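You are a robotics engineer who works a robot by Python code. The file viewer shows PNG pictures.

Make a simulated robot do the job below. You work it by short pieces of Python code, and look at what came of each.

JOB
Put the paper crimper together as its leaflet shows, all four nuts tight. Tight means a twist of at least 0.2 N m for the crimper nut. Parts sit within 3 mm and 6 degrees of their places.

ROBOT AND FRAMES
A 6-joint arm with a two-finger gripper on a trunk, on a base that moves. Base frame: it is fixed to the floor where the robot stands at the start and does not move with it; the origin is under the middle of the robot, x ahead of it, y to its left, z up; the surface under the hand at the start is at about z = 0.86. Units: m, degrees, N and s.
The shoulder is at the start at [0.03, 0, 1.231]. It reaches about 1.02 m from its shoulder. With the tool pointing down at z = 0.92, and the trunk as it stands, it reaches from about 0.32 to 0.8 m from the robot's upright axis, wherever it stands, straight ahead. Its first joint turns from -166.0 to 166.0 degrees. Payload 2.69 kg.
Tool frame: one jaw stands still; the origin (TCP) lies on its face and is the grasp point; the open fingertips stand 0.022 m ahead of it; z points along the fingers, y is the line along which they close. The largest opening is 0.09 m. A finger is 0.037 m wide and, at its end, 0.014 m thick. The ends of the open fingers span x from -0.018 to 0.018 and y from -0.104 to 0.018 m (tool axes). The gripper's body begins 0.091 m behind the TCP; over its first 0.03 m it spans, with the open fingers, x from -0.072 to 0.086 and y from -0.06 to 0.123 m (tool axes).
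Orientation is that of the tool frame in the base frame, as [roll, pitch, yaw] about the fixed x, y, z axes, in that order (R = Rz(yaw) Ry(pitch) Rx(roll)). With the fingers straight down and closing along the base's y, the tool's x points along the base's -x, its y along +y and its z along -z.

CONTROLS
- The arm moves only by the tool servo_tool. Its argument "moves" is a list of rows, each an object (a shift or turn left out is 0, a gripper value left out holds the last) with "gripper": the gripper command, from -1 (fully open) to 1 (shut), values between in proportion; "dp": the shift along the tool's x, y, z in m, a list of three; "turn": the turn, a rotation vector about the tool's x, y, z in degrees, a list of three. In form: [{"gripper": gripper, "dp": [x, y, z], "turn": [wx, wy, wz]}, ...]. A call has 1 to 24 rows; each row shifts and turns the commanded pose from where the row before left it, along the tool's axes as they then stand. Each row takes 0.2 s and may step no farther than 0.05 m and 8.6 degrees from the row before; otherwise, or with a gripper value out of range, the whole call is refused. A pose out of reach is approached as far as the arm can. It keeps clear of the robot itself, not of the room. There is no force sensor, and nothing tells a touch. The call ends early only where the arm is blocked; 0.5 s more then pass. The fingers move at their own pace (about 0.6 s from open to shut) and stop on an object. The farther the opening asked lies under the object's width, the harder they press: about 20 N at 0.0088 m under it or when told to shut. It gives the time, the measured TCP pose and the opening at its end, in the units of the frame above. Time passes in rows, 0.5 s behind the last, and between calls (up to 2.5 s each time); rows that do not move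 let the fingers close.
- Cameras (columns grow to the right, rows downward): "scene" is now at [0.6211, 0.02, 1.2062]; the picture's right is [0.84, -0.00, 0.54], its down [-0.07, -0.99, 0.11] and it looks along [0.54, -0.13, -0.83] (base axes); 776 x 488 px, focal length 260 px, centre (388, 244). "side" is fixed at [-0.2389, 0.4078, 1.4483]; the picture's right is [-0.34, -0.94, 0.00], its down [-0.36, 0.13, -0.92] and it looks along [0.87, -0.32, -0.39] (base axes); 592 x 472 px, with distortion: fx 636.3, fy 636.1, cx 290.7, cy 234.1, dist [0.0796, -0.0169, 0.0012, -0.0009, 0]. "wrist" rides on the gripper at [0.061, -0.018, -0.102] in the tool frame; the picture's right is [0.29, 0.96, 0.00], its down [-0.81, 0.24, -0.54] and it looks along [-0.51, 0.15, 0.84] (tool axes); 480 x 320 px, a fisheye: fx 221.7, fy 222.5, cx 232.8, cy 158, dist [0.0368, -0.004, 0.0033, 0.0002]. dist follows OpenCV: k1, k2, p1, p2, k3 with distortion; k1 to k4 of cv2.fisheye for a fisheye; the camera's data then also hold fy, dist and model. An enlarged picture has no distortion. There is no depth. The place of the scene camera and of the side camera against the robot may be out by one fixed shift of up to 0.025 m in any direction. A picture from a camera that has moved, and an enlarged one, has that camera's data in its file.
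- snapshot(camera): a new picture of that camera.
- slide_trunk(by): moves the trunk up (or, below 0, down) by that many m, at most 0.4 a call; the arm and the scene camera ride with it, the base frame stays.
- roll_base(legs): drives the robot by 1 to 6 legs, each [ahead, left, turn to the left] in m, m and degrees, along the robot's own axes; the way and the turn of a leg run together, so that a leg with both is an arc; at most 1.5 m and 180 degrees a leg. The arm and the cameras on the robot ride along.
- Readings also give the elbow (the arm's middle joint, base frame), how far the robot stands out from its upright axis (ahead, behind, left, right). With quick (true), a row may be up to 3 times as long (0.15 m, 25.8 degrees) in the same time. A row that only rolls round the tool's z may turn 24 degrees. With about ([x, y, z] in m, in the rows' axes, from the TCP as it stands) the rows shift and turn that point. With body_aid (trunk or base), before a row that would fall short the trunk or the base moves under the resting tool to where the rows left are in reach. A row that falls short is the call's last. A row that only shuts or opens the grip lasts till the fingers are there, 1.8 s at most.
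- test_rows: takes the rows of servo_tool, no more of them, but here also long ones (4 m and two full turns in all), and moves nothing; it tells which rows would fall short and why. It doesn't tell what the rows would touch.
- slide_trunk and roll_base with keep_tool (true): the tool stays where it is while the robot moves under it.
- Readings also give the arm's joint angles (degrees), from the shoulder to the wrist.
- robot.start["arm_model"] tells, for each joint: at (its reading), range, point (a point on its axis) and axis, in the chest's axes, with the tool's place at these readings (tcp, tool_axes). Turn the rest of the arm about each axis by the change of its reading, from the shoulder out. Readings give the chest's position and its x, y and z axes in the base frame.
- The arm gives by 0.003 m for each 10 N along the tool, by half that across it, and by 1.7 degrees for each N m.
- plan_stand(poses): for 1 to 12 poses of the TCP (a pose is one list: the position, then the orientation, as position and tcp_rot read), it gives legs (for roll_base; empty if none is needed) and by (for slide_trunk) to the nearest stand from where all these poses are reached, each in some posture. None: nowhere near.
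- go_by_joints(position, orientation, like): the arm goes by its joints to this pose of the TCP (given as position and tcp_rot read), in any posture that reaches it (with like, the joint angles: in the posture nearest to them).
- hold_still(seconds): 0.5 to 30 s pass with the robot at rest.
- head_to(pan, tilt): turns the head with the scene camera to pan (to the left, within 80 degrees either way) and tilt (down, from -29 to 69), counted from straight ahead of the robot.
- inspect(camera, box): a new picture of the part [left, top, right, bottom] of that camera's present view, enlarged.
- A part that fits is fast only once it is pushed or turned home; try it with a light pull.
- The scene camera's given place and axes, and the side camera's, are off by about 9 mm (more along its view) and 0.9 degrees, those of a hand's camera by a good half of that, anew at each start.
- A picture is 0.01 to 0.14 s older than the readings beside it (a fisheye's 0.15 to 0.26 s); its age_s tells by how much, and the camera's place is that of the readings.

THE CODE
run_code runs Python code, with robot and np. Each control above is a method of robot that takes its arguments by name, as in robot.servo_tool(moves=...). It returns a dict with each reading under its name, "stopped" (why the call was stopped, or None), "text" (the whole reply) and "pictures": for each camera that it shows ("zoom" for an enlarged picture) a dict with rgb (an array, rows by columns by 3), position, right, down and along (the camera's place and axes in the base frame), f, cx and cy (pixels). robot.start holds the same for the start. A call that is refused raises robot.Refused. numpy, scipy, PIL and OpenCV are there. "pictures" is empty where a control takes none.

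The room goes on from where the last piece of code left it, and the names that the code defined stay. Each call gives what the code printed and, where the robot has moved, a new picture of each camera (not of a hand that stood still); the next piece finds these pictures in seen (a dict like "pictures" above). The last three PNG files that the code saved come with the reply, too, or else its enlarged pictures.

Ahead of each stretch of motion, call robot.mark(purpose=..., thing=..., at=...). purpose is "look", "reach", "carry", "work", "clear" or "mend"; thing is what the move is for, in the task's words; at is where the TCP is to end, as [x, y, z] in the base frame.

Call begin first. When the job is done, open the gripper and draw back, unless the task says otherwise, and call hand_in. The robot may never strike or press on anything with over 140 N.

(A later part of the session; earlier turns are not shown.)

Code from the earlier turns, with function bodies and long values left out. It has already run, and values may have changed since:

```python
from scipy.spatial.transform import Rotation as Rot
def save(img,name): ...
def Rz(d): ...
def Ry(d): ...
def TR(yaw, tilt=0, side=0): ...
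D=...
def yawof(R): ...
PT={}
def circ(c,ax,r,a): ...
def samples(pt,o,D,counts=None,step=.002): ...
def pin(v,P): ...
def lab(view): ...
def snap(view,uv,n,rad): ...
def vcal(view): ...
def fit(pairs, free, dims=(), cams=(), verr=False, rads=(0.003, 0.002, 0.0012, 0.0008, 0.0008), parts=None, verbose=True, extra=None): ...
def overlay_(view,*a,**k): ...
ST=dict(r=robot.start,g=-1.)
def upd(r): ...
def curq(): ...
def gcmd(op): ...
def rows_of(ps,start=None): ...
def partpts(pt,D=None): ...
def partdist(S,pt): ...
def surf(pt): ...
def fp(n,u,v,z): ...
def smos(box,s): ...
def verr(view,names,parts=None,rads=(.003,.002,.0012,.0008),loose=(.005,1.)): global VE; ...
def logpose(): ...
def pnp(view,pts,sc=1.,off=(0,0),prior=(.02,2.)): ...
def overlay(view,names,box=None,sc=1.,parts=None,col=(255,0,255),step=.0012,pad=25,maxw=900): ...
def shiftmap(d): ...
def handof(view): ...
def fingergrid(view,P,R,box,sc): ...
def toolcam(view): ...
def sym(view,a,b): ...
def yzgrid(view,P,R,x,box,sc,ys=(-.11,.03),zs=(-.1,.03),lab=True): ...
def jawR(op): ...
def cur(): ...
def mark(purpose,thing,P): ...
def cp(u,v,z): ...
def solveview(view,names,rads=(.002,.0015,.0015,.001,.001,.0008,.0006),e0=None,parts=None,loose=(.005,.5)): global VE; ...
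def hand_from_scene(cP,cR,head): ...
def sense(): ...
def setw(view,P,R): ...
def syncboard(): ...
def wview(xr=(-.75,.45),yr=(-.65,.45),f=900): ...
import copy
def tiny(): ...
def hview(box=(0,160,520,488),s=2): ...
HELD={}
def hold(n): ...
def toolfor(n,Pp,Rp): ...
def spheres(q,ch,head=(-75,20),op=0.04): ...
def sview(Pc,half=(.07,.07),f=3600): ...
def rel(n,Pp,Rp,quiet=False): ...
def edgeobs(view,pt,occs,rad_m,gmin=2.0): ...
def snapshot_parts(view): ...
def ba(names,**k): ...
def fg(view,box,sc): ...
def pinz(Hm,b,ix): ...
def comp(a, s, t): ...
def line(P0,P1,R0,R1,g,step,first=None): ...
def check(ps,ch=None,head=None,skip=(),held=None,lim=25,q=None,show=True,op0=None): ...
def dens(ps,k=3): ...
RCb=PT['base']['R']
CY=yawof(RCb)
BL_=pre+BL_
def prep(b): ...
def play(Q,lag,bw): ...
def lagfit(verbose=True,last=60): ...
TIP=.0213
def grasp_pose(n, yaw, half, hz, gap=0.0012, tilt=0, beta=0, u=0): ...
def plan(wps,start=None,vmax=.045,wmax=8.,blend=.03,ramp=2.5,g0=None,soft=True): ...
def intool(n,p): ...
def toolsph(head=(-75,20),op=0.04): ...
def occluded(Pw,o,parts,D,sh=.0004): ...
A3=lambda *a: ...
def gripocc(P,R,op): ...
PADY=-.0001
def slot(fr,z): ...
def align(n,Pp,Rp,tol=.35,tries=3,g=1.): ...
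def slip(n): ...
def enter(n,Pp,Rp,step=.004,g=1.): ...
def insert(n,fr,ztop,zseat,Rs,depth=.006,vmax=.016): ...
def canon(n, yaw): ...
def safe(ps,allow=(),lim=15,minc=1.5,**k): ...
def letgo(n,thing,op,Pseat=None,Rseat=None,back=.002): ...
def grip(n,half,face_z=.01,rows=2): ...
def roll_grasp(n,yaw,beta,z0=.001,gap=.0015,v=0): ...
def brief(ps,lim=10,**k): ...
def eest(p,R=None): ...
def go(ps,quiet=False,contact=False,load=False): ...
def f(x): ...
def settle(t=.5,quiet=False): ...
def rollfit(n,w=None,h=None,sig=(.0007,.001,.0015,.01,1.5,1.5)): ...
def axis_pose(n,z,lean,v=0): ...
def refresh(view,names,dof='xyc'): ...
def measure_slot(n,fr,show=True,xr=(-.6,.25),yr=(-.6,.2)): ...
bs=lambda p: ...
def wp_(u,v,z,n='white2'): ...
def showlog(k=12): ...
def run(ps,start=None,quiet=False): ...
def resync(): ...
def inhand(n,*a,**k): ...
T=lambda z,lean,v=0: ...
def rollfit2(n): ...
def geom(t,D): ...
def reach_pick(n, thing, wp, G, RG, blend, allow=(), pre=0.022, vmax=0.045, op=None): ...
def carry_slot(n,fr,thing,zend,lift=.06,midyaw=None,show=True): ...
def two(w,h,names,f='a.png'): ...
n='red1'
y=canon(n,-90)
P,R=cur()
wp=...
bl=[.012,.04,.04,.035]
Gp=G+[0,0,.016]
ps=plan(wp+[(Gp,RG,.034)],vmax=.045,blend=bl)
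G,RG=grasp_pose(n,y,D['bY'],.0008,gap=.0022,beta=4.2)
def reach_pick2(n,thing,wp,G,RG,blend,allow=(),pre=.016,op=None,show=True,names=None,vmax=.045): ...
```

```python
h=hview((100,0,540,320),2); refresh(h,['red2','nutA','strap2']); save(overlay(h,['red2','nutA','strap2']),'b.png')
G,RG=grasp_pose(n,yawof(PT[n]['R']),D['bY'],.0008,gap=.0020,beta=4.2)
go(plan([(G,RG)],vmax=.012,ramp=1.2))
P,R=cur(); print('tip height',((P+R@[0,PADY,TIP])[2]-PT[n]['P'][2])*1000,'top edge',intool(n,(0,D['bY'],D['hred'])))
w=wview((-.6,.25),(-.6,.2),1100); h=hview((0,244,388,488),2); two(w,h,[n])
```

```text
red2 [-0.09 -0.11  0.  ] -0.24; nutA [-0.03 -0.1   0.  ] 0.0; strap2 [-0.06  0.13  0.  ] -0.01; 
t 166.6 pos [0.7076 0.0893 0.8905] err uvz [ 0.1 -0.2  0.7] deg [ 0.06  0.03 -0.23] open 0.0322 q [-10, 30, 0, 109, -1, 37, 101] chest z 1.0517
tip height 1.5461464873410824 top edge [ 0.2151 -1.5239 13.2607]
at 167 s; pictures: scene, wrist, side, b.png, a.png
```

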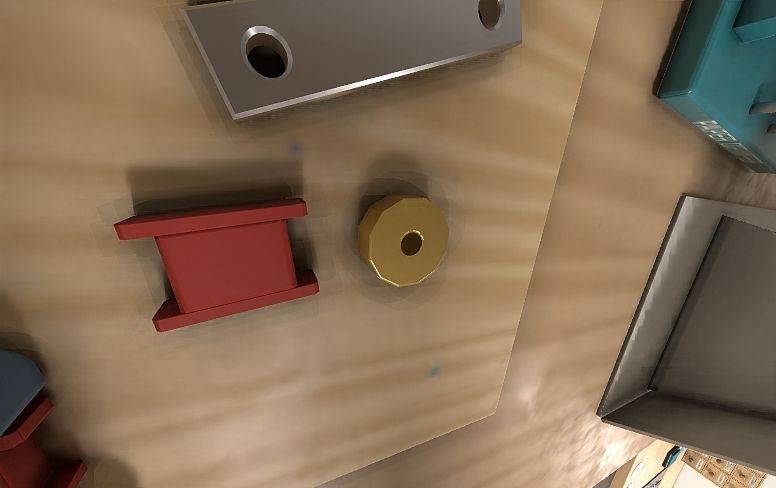

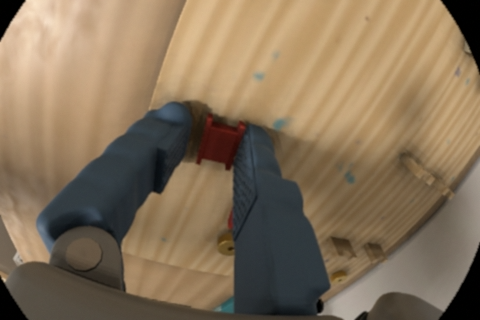

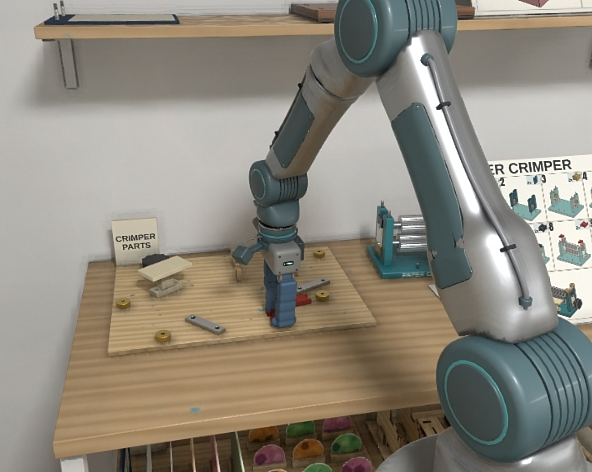

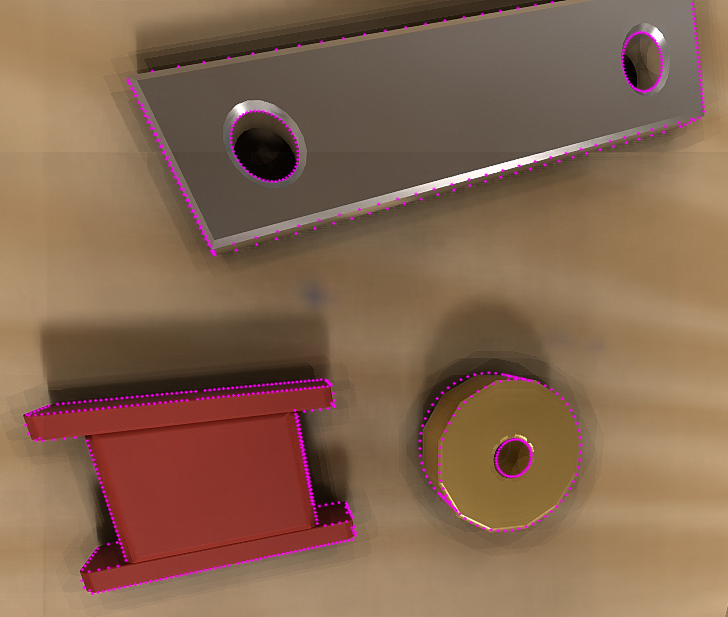

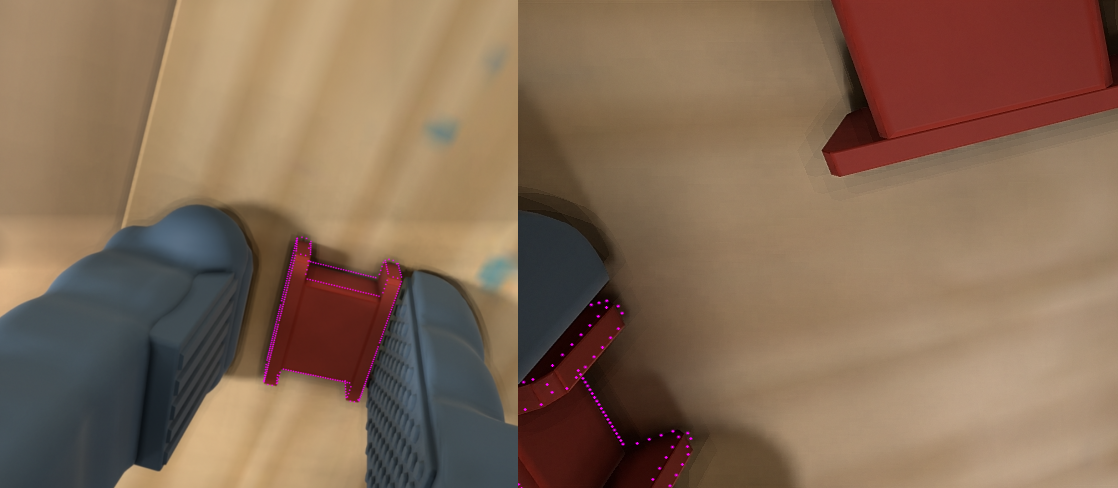

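```python
def grip2(n,half,face_z,hz=.0005,rows=2):
    P,R=cur(); d=intool(n,(0,half,face_z)); th=(P+R@[0,PADY,TIP])[2]-PT[n]['P'][2]
    ydir=R[:,1]*[1,1,0]; ydir/=np.linalg.norm(ydir)
    Pg=P+ydir*(d[1]/1000-PADY+.0003)+[0,0,hz-th]
    r=go([(Pg,R,ST['g'])]+[(Pg,R,1.)]*rows,contact=True); P,R=cur()
    PT[n]['P']=PT[n]['P']+ydir*(PADY-intool(n,(0,half,face_z))[1]/1000); hold(n); print('tip height',((P+R@[0,PADY,TIP])[2]-PT[n]['P'][2])*1000); return r
r=grip2(n,D['bY'],D['hred'],hz=.0003)
w=wview((-.5,.2),(-.45,.2),1200); h=hview((0,330,260,488),3); inhand(n,[w,h],sig=(.0006,.0005,.0005,2,1,1)); print(HELD[n][0]*1000, np.degrees(Rot.from_matrix(PT[n]['R']).as_euler('xyz')))
two(w,hview((0,244,388,488),2),[n])
```

```text
t 167.7 pos [0.7069 0.0893 0.8906] err uvz [0.3 0.1 1.4] deg [-0.05 -0.05 -0.  ] open 0.0213 q [-10, 30, 0, 109, -1, 37, 102] chest z 1.0517
tip height 1.6513247627883976
red1    [696.3  89.6 868.2] [ -1.46  -0.12 -90.67] n 87 mad 0.16 sd [ 0.13  0.14  0.18 13.96 16.52  6.23]
moved in hand mm [ 0.02  0.22 -0.51] deg [ 1.46 -0.15  0.3 ]
[  0.1446 -12.1763  21.5358] [ -1.4648  -0.1214 -90.6662]
at 168 s; pictures: scene, wrist, side, a.png
```

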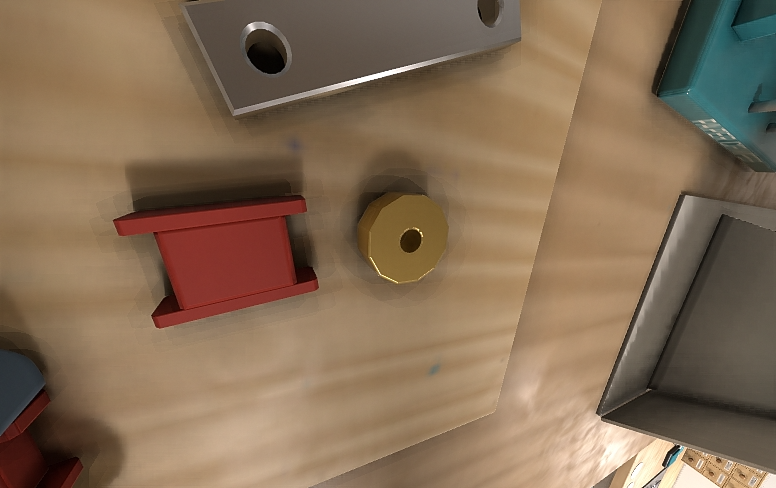

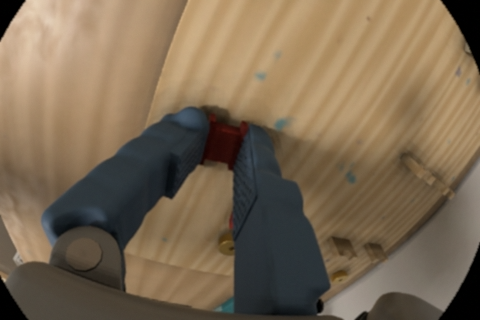

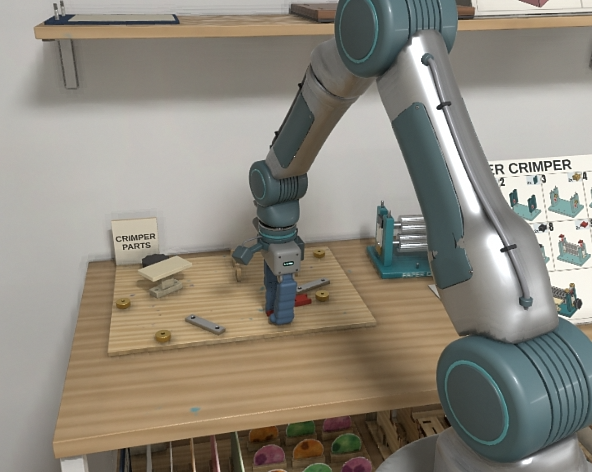

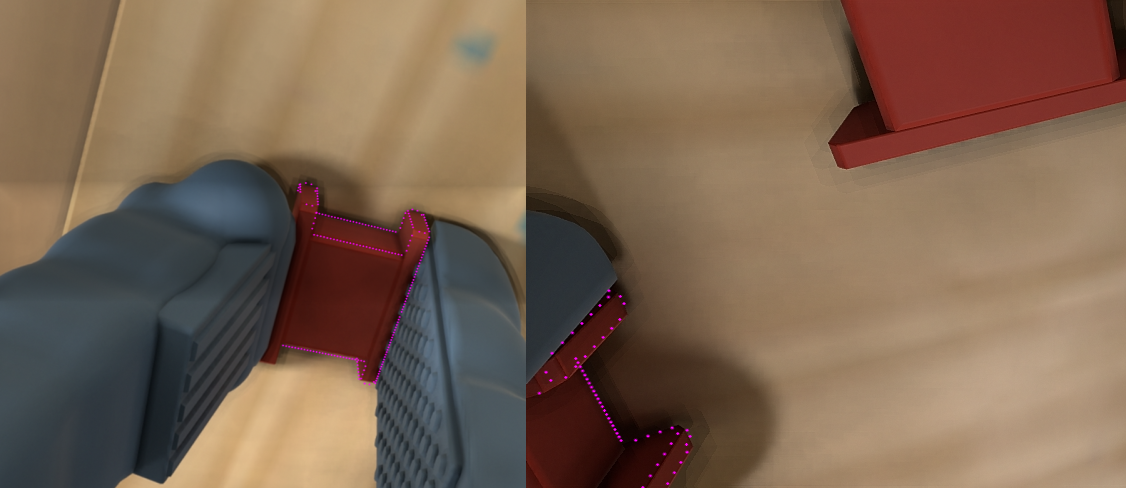

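```python
BL_[-1]['load']=True; BL_[-2]['contact']=True
ok=carry_slot(n,'frA','first red pad',.094,lift=.06,midyaw=-25); print(ok)
```

```text
rows 30 ik err 0.0000 q end [18. 46. 59.  6. 75. -6.] max dq [2. 2. 4. 1. 2. 6.] {'frA/held': (4.9, 29), 'base:mov': (7.6, 25), 'board/held': (8.4, 0), 'frA:mov': (8.4, 26), 'base/held': (8.6, 26), 'frA:fix': (9.1, 29), 'board:fix': (10, 0), 'board:mov': (11, 0), 'base:fix': (14, 29), 'black1/held': (15, 27)}
t 171.8 pos [ 0.8477 -0.1872  1.0059] err uvz [ 1.4  0.8 -0.6] deg [ 0.29  0.27 -0.15] open 0.0213 q [18, 46, 0, 60, 6, 76, -6] chest z 1.0523
moved in hand mm [-0.19  0.06  0.04] deg [-0.    0.21  0.02]
frame moved [-0.11 -0.37  0.  ] -0.05
red1 off target (u,v,z) mm [  1.5    1.36 108.33] deg [ 0.22  0.53 -0.1 ]
True
at 172 s; pictures: scene, wrist, side, a.png
```

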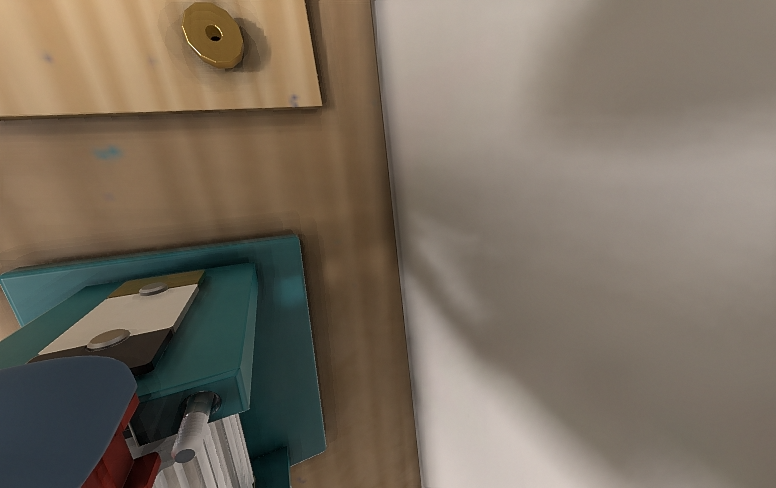

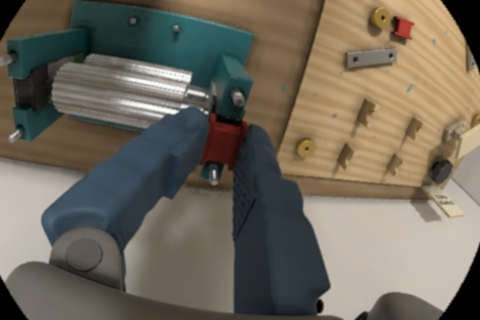

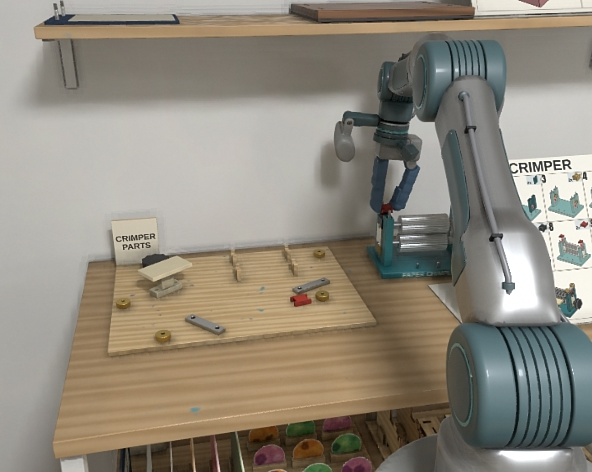

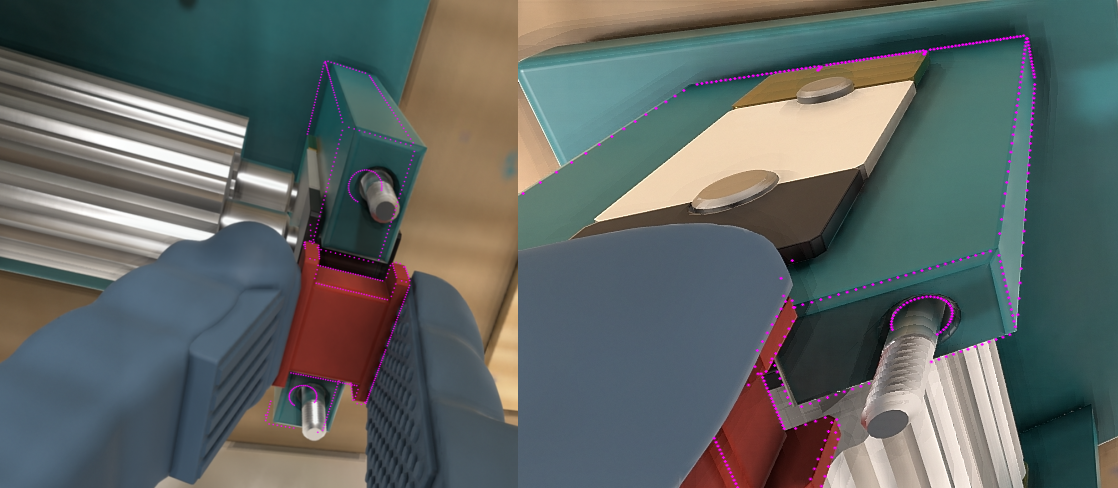

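```python
def place_slot(n,fr,zseat,depth=.005,tol=.62):
    Rs=PT[fr]['R']; T=slot(fr,.104+.0018)
    for i in range(2):
        Pf,Rf=toolfor(n,T,Rs); go([(Pf,Rf,1.)],quiet=True); d,a=rel(n,T,Rs)
        if np.abs(d[:2]).max()<tol: break
    else: return False
    return insert(n,fr,.104,zseat,Rs,depth=depth)
ok=place_slot(n,'frA',.0952); print(ok)
w=wview((-.6,.25),(-.6,.2),1100); h=hview((0,244,388,488),2); two(w,h,[n,'frA'])
```

```text
red1 off target (u,v,z) mm [ 0.81  0.42 -0.3 ] deg [ 0.26  0.14 -0.1 ]
red1 off target (u,v,z) mm [ 0.94 -0.07 -0.51] deg [ 0.25  0.12 -0.11]
False
at 173 s; pictures: scene, wrist, side, a.png
```

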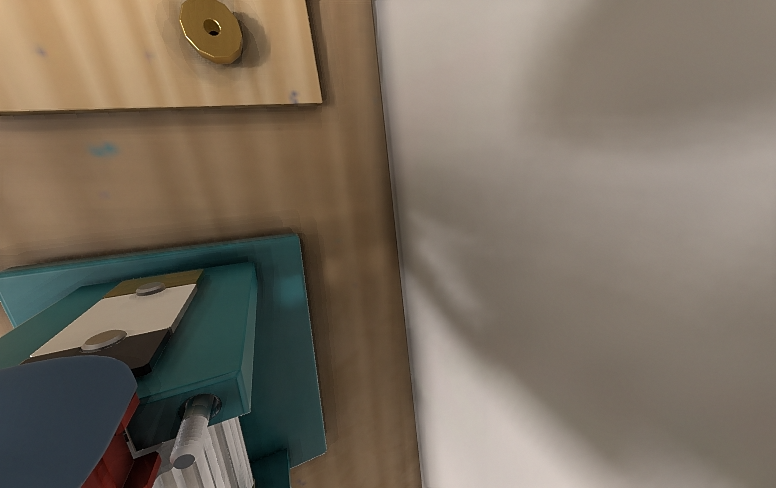

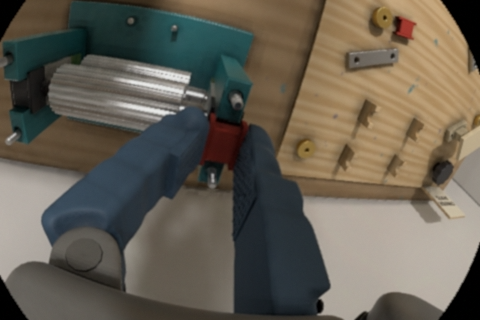

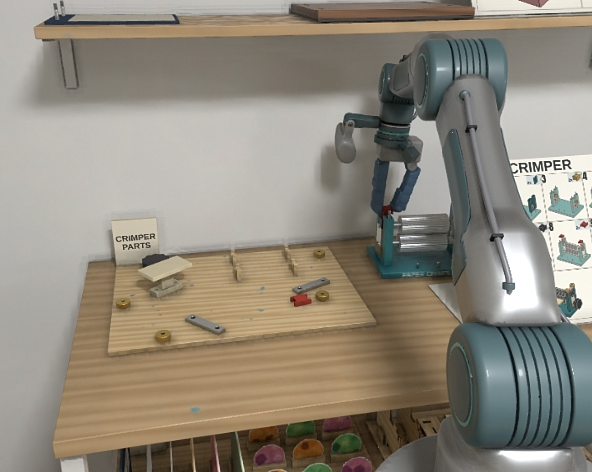

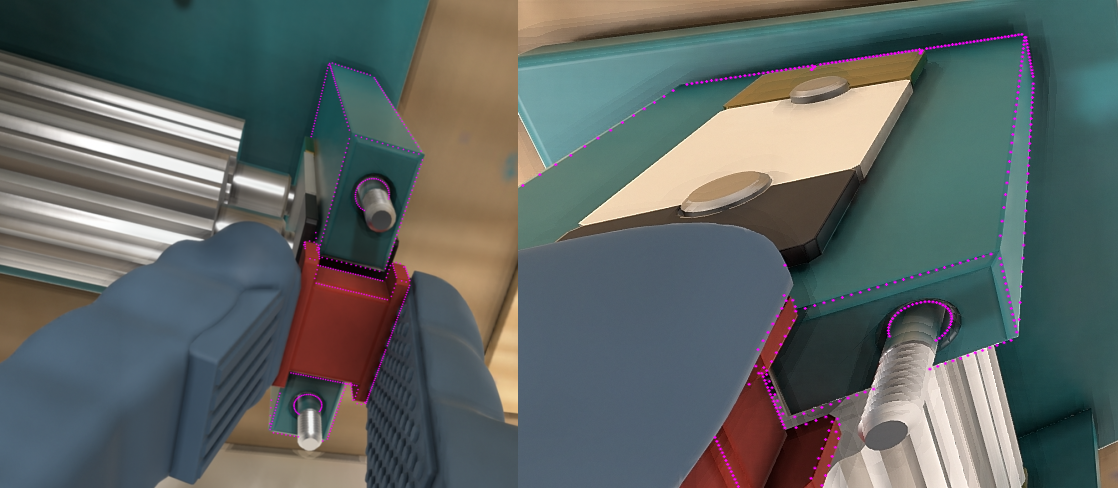

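```python
Rs=PT['frA']['R']; bias=RCb@[-.0007,0,0]
P,R=cur(); Pa,Rf=toolfor(n,slot('frA',.1050)+bias,Rs); Pb,_=toolfor(n,slot('frA',.0995)+bias*.6,Rs)
go([(Pa,Rf,1.)]+line(Pa,Pb,Rf,Rf,1.,.003),contact=True); s=slip(n); d,a=rel(n,slot('frA',.0995),Rs)
if s<.8 and d[2]<1.3:
    Pf,Rf=toolfor(n,slot('frA',.0952),Rs); go(line(cur()[0],Pf,cur()[1],Rf,1.,.003),contact=True); slip(n); rel(n,slot('frA',.094),Rs)
w=wview((-.6,.25),(-.6,.2),1100); h=hview((0,244,388,488),2); two(w,h,[n,'frA'])
```

```text
t 173.5 pos [ 0.845  -0.1884  0.9977] err uvz [-0.2 -0.4  0.7] deg [ 0.27 -0.01 -0.11] open 0.0213 q [18, 45, 0, 62, 6, 73, -7] chest z 1.0523
moved in hand mm [-0.09  0.06  0.24] deg [-0.16 -0.03 -0.03]
red1 off target (u,v,z) mm [-0.56 -0.26  0.39] deg [ 0.42  0.02 -0.08]
t 174.5 pos [ 0.8454 -0.1882  0.9931] err uvz [-0.2 -0.2  0.1] deg [-0.    0.13 -0.05] open 0.0213 q [18, 46, 0, 62, 6, 73, -6] chest z 1.0523
moved in hand mm [ 0.09 -0.04  0.13] deg [ 0.08 -0.03  0.08]
red1 off target (u,v,z) mm [-0.39 -0.21  1.2 ] deg [-0.11  0.1  -0.13]
at 174 s; pictures: scene, wrist, side, a.png
```

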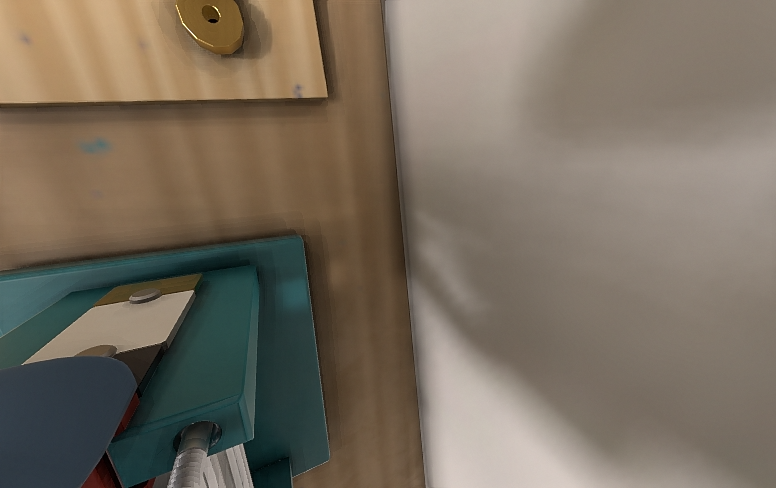

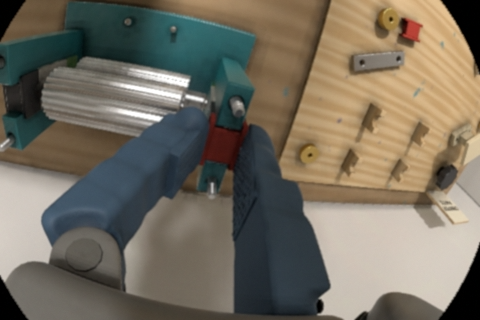

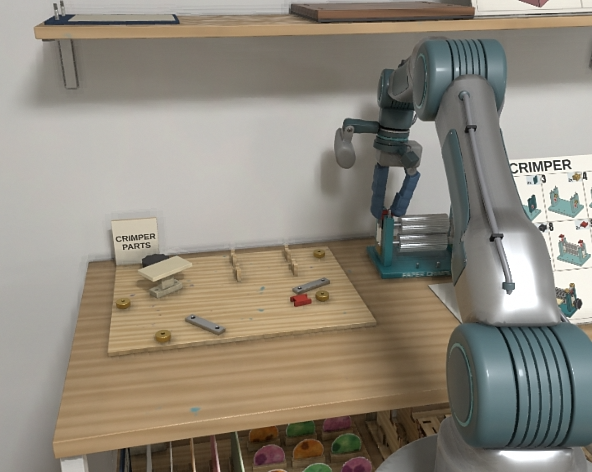

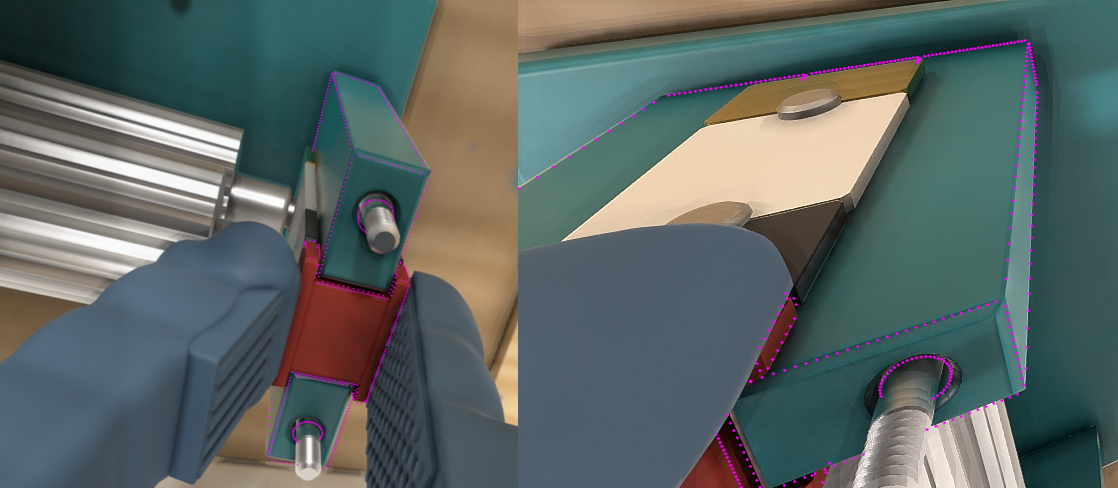

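```python
P,R=cur(); check([(P,R,gcmd(.027))],lim=6,skip=(n,))
letgo(n,'first red pad',.027,slot('frA',.094),Rs,back=.001)
w=wview((-.6,.25),(-.6,.2),1100); h=hview((0,244,388,488),2); two(w,h,[n,'frA'])
n='red2'; y=canon(n,-90); G,RG=grasp_pose(n,y,D['bY'],.0014,gap=.0016,beta=4.2,u=-.012)
P,R=cur()
wp=[(P+[0,0,.020],R,.028),(P+RCb@[-.005,.06,.022],Rz(-12)@R,.030),(G+[.005,-.03,.07],Rz(8)@RG,.031)]
bl=[.010,.03,.035]
ps=plan(wp+[(G+[0,0,.016],RG,.031)],vmax=.045,blend=bl)
safe(ps+[(G,RG,ps[-1][2])],allow=('board:fix','board:mov',n+':fix'),lim=20); print(len(ps))
```

```text
rows 1 ik err 0.0000 q end [18. 46. 61.  6. 73. -6.] max dq  {'rollB:mov': (3.0, 0), 'frA:fix': (3.1, 0), 'black1:fix': (4.1, 0)}
opened 0.027
rows 28 ik err 0.0000 q end [ -5.  33. 102.  -0.  40.  93.] max dq [1. 1. 3. 1. 2. 6.] {'red2:fix': (1.0, 27), 'board:mov': (1.2, 27), 'board:fix': (1.9, 27), 'strap2:fix': (2.7, 27), 'red1:fix': (4.5, 0), 'base:mov': (4.9, 3), 'red2:mov': (5.0, 27), 'red1:mov': (6.4, 0), 'frA:fix': (6.8, 0), 'frA:mov': (9.1, 0), 'rollB:mov': (12, 0), 'black1:fix': (13, 0), 'black1:mov': (14, 0), 'base:fix': (15, 0)}
13
at 175 s; pictures: scene, wrist, side, a.png
```

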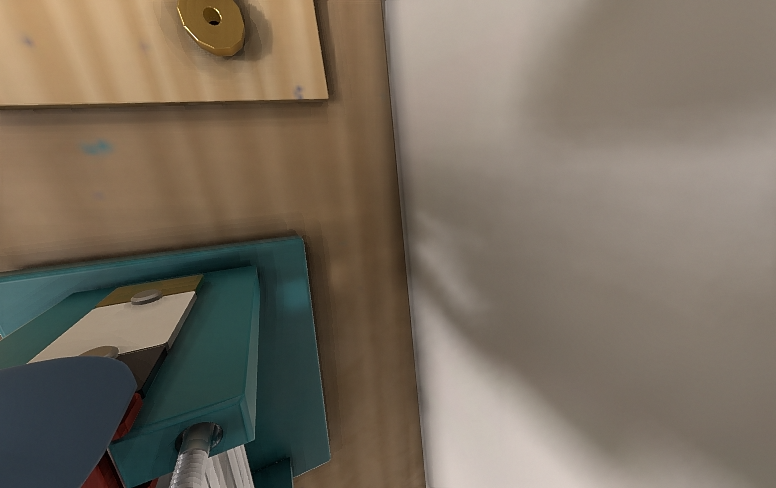

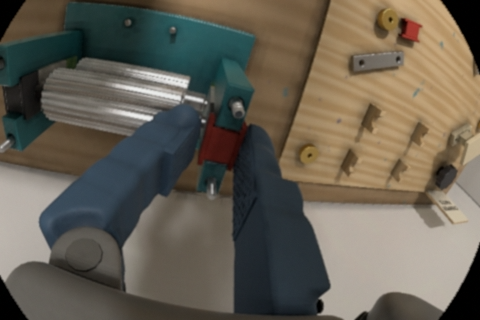

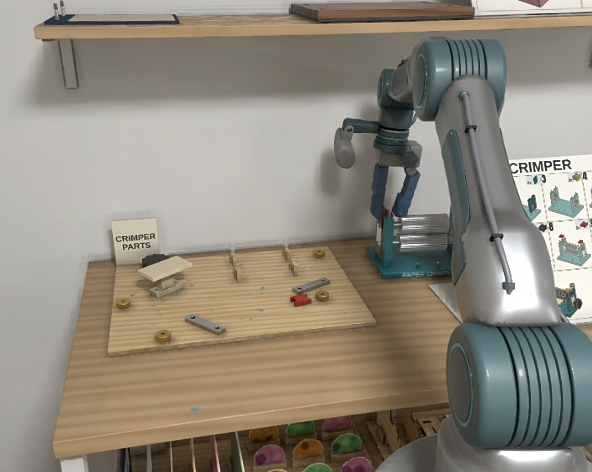

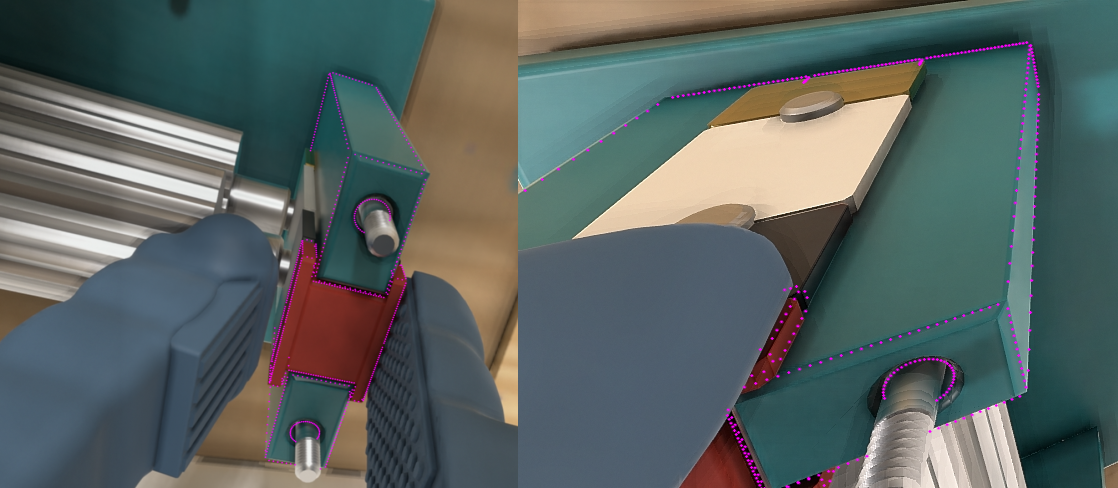

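```python
wp=[(P+[0,0,.026],R,.028),(P+RCb@[-.002,.065,.030],Rz(-10)@R,.030),(G+[.005,-.03,.07],Rz(8)@RG,.031)]
if reach_pick2(n,'second red pad',wp,G,RG,bl,op=.031):
    w=wview((-.6,.25),(-.6,.2),1100); h=hview((0,160,520,488),2); refresh(h,['red2','strap2','nutA'])
    G,RG=grasp_pose(n,yawof(PT[n]['R']),D['bY'],.0014,gap=.0016,beta=4.2,u=-.012); check([(G,RG,ST['g'])],lim=6)
    two(w,hview((0,244,388,488),2),[n,'strap2'])
```

```text
rows 30 ik err 0.0000 q end [ -5.  33. 102.  -0.  40.  93.] max dq [2. 1. 3. 1. 2. 5.] {'red2:fix': (1.0, 29), 'board:mov': (1.2, 29), 'board:fix': (1.9, 29), 'strap2:fix': (2.7, 29), 'red1:fix': (3.7, 0), 'red2:mov': (5.0, 29), 'frA:fix': (5.8, 0), 'red1:mov': (6.9, 0), 'frA:mov': (9.7, 0)}
t 179.3 pos [0.7442 0.0426 0.9067] err uvz [ 0.2 -0.8  0.4] deg [-0.04  0.23  0.1 ] open 0.0308 q [-4, 31, 0, 103, 0, 42, 93] chest z 1.0526
red2 [-0.23  0.4   0.  ] 0.14; strap2 [-0.05 -0.03  0.  ] -0.05; nutA [-0.11  0.23  0.  ] 0.0; 
rows 1 ik err 0.0000 q end [ -5.  34. 102.  -0.  40.  93.] max dq  {'red2:fix': (1.0, 0), 'board:mov': (1.2, 0), 'board:fix': (1.9, 0), 'strap2:fix': (3.2, 0), 'red2:mov': (5.0, 0)}
at 179 s; pictures: scene, wrist, side, a.png
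```

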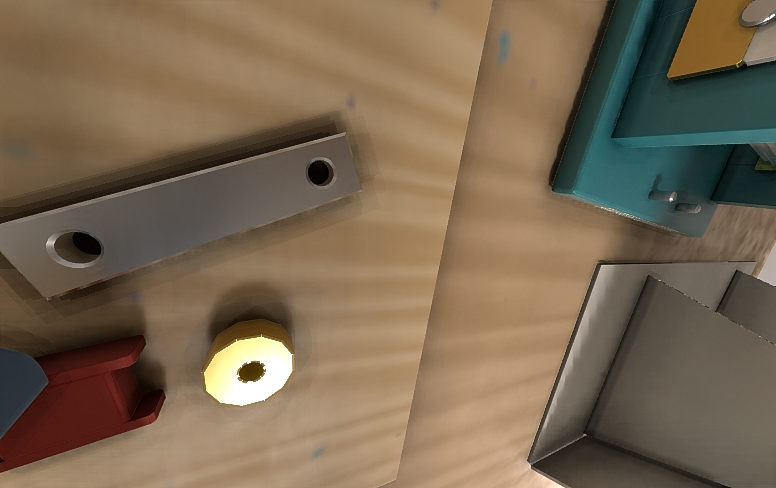

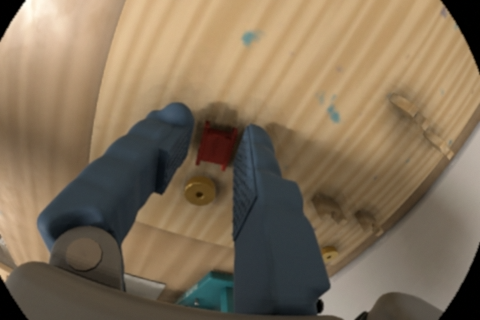

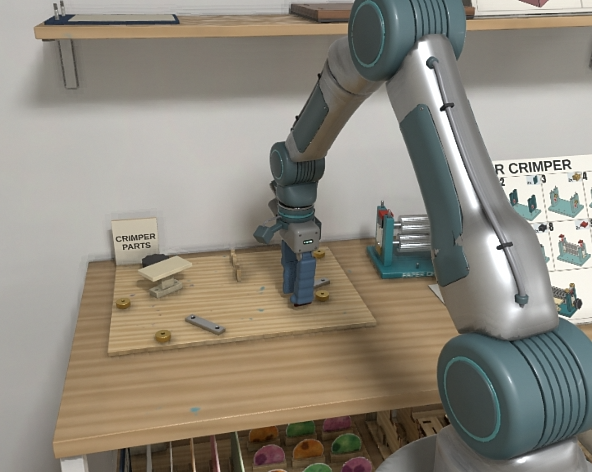

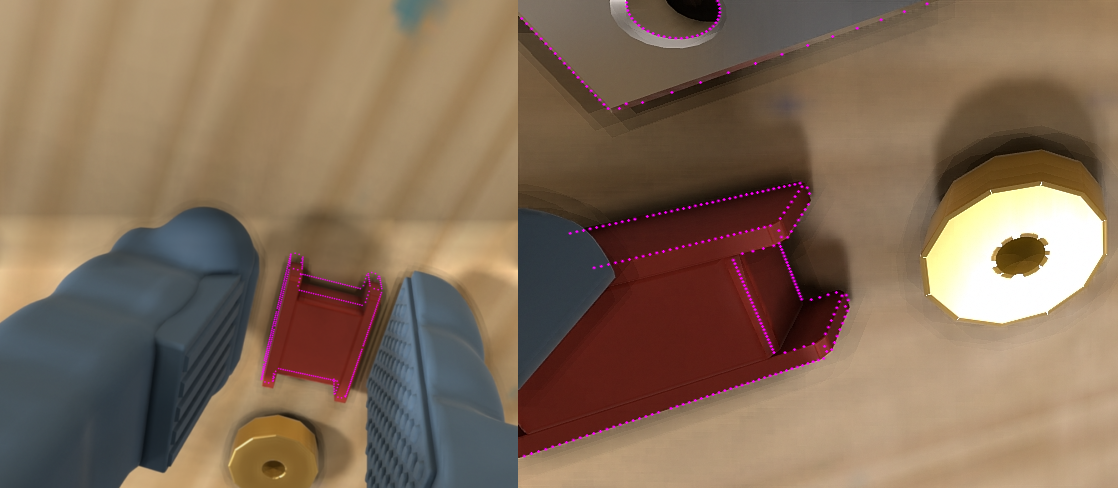

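```python
go(plan([(G,RG)],vmax=.012,ramp=1.2))
P,R=cur(); th=((P+R@[0,PADY,TIP])[2]-PT[n]['P'][2])*1000; print('tip height',th,'top edge',intool(n,(0,D['bY'],D['hred'])))
if th<2.6:
    r=grip2(n,D['bY'],D['hred'],hz=.0008)
    w=wview((-.5,.2),(-.45,.2),1200); h=hview((0,330,260,488),3); inhand(n,[w,h],sig=(.0006,.0005,.0005,2,1,1)); print(HELD[n][0]*1000, np.degrees(Rot.from_matrix(PT[n]['R']).as_euler('xyz')))
    h=hview((0,100,520,488),2); refresh(h,['strap2','nutA'])
two(w,hview((0,244,388,488),2),[n,'strap2'])
```

```text
t 180.3 pos [0.7442 0.0443 0.8905] err uvz [0.1 0.5 0.2] deg [ 0.35 -0.16 -0.06] open 0.0308 q [-4, 33, 0, 103, 0, 39, 92] chest z 1.0527
tip height 1.608558681573502 top edge [-12.5083  -1.3817  13.2508]
t 181.1 pos [0.7435 0.0442 0.8905] err uvz [0.2 0.  0.8] deg [-0.04 -0.09  0.02] open 0.0212 q [-4, 33, 0, 104, 0, 39, 92] chest z 1.0526
tip height 1.573914417387412
red2    [733.4  31.4 868.2] [ -0.46  -0.02 -88.43] n 112 mad 0.18 sd [ 0.14  0.14  0.19 13.27 16.26  7.2 ]
moved in hand mm [-0.13  0.3  -0.52] deg [ 0.46 -0.04  0.19]
[-12.6492 -12.1321  21.3283] [ -0.4596  -0.0235 -88.4272]
strap2 [0.07 0.03 0.  ] 0.07; nutA [0.08 0.02 0.  ] 0.0;
at 181 s; pictures: scene, wrist, side, a.png
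```

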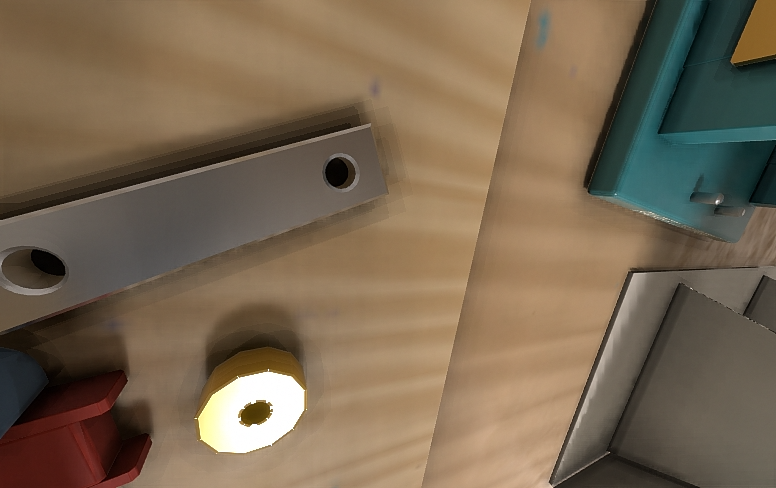

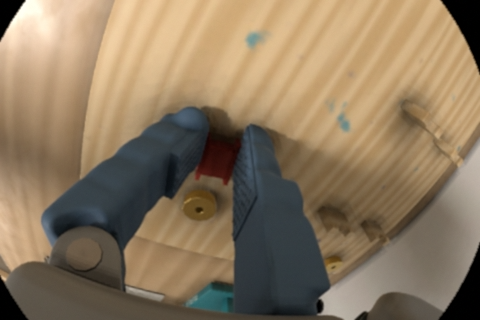

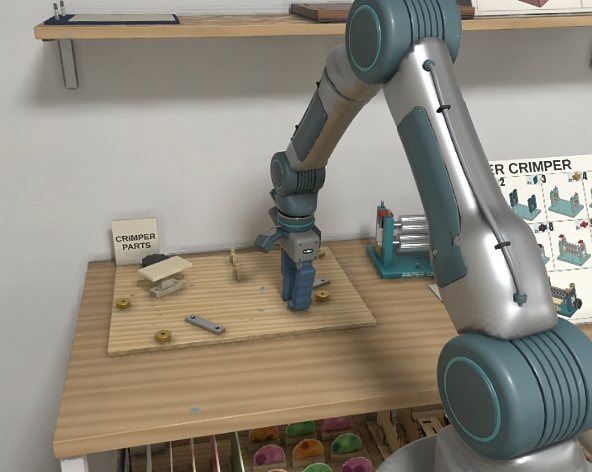

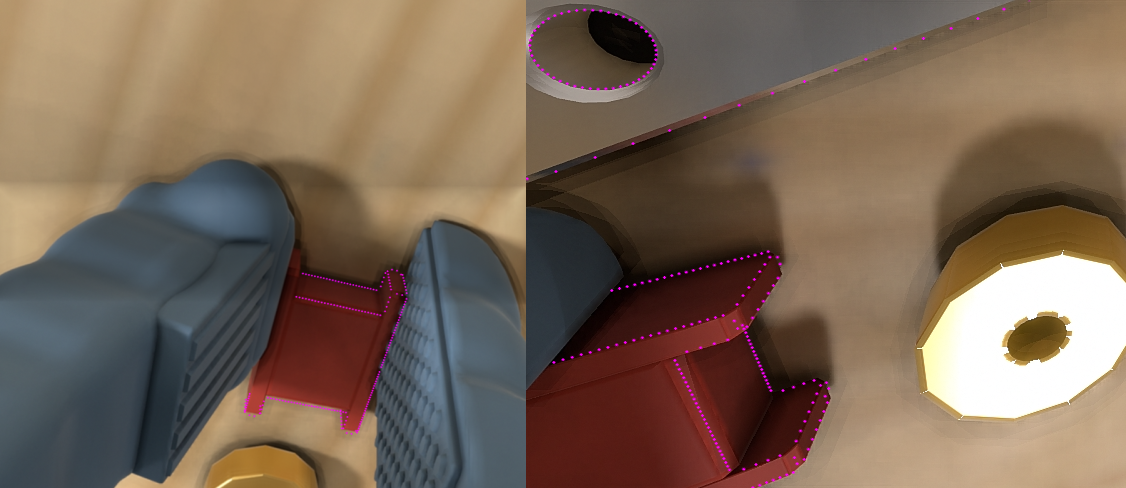

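```python
BL_[-1]['load']=True; BL_[-2]['contact']=True
P,R=cur(); Rs=PT['frB']['R']; Pf,Rf=toolfor(n,slot('frB',.104+.005),Rs); Ph,Rh=toolfor(n,slot('frA',.130),Rs@Ry(-5))
wp=[(P+[0,0,.06],R),(Ph+RCb@[-.02,.08,0],Rz(-22)@Rh),(Ph+RCb@[0,-.045,0],Rh),(Pf+RCb@[0,.003,.021],Rf),(Pf,Rf)]
ps=plan(wp,vmax=.042,blend=[.035,.04,.02,.008])
if safe(ps,allow=('board','strap2:fix'),held=n,lim=16,minc=3):
    mark('carry','second red pad',toolfor(n,slot('frB',.094),Rs)[0]); go(ps); measure_slot(n,'frB')
```

```text
rows 34 ik err 0.0000 q end [ 31.  50.  53.   5.  79. -19.] max dq [2. 2. 3. 1. 3. 6.] {'frB/held': (4.9, 33), 'base:mov': (7.6, 33), 'base:fix': (7.6, 33), 'strap2:fix': (8.7, 0), 'board/held': (8.9, 0), 'frB:fix': (8.9, 33), 'base/held': (9.1, 20), 'frB:mov': (9.9, 33), 'board:fix': (10, 0), 'board:mov': (11, 0), 'nutA/held': (14, 0), 'black2/held': (15, 33)}
t 185.6 pos [ 0.7958 -0.3415  1.005 ] err uvz [-0.3 -0.5 -1.1] deg [ 0.08 -0.    0.25] open 0.0212 q [31, 49, 0, 54, 5, 79, -19] chest z 1.0528
moved in hand mm [-0.12  0.08  0.19] deg [ 0.17  0.45 -0.15]
frame moved [-0.08 -0.07  0.  ] 0.01
red2 off target (u,v,z) mm [ -0.06  -0.29 107.71] deg [-0.09  0.45  0.43]
at 186 s; pictures: scene, wrist, side, a.png
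```

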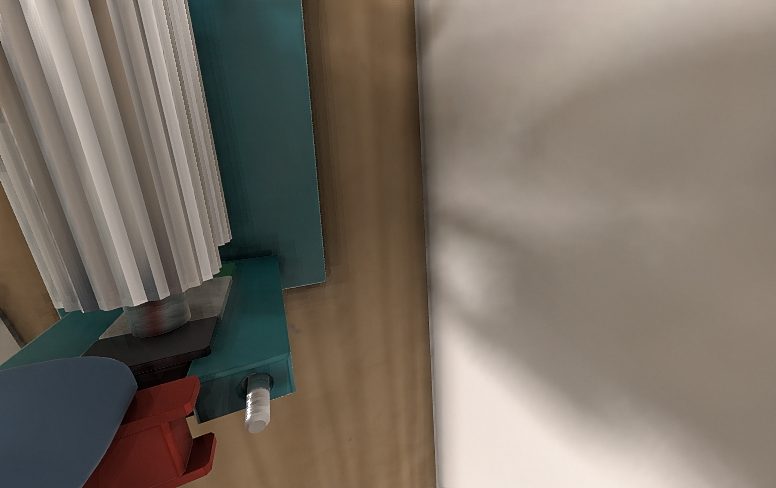

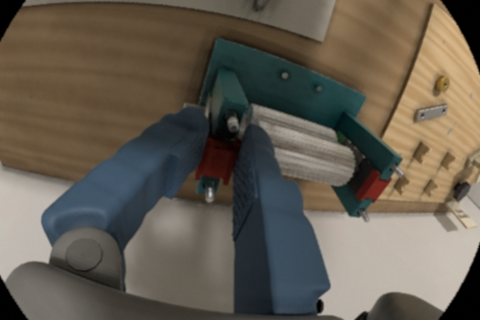

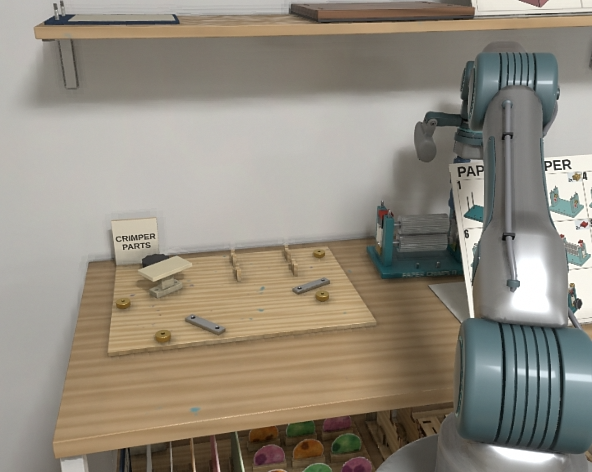

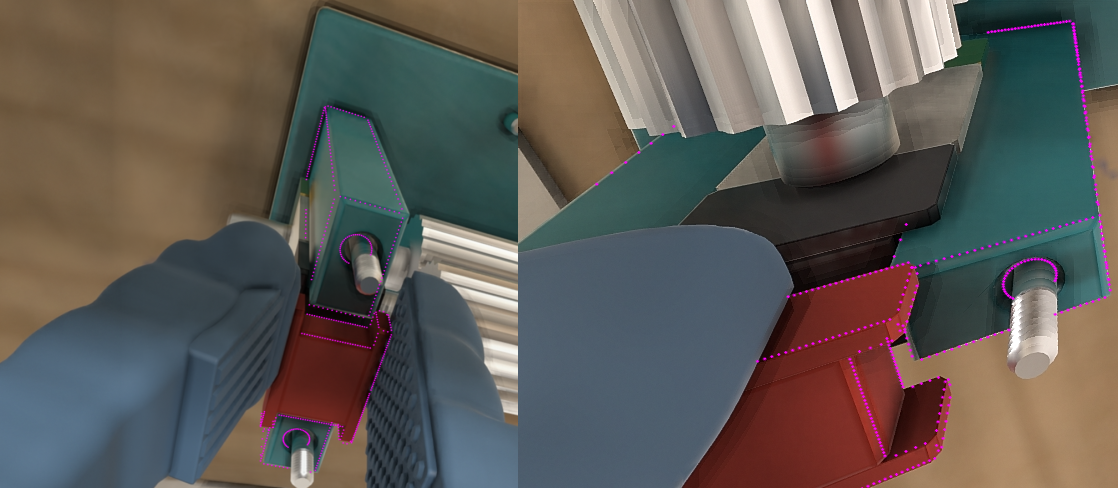

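```python
Rs=PT['frB']['R']
ok=insert(n,'frB',.104,.0955,Rs,depth=.004); print(ok)
w=wview((-.6,.25),(-.6,.3),1100); h=hview((0,244,388,488),2); two(w,h,[n,'frB'])
```

```text
t 186.4 pos [ 0.7956 -0.3408  0.9966] err uvz [-0.3  0.3 -0.6] deg [-0.05  0.04 -0.06] open 0.0212 q [31, 48, 0, 56, 5, 77, -19] chest z 1.0528
moved in hand mm [-0.02 -0.01  0.1 ] deg [ 0.21 -0.1   0.04]
red2 off target (u,v,z) mm [-0.34  0.28 -0.65] deg [-0.26 -0.07 -0.11]
t 186.9 pos [ 0.7953 -0.3412  0.9929] err uvz [-0.5 -0.1  0.1] deg [-0.31 -0.06 -0.12] open 0.0212 q [31, 49, 0, 56, 5, 76, -19] chest z 1.0528
moved in hand mm [ 0.03  0.01 -0.  ] deg [ 0.03 -0.15  0.08]
red2 off target (u,v,z) mm [-0.51 -0.2   0.14] deg [-0.31 -0.27 -0.21]
True
at 187 s; pictures: scene, wrist, side, a.png
```

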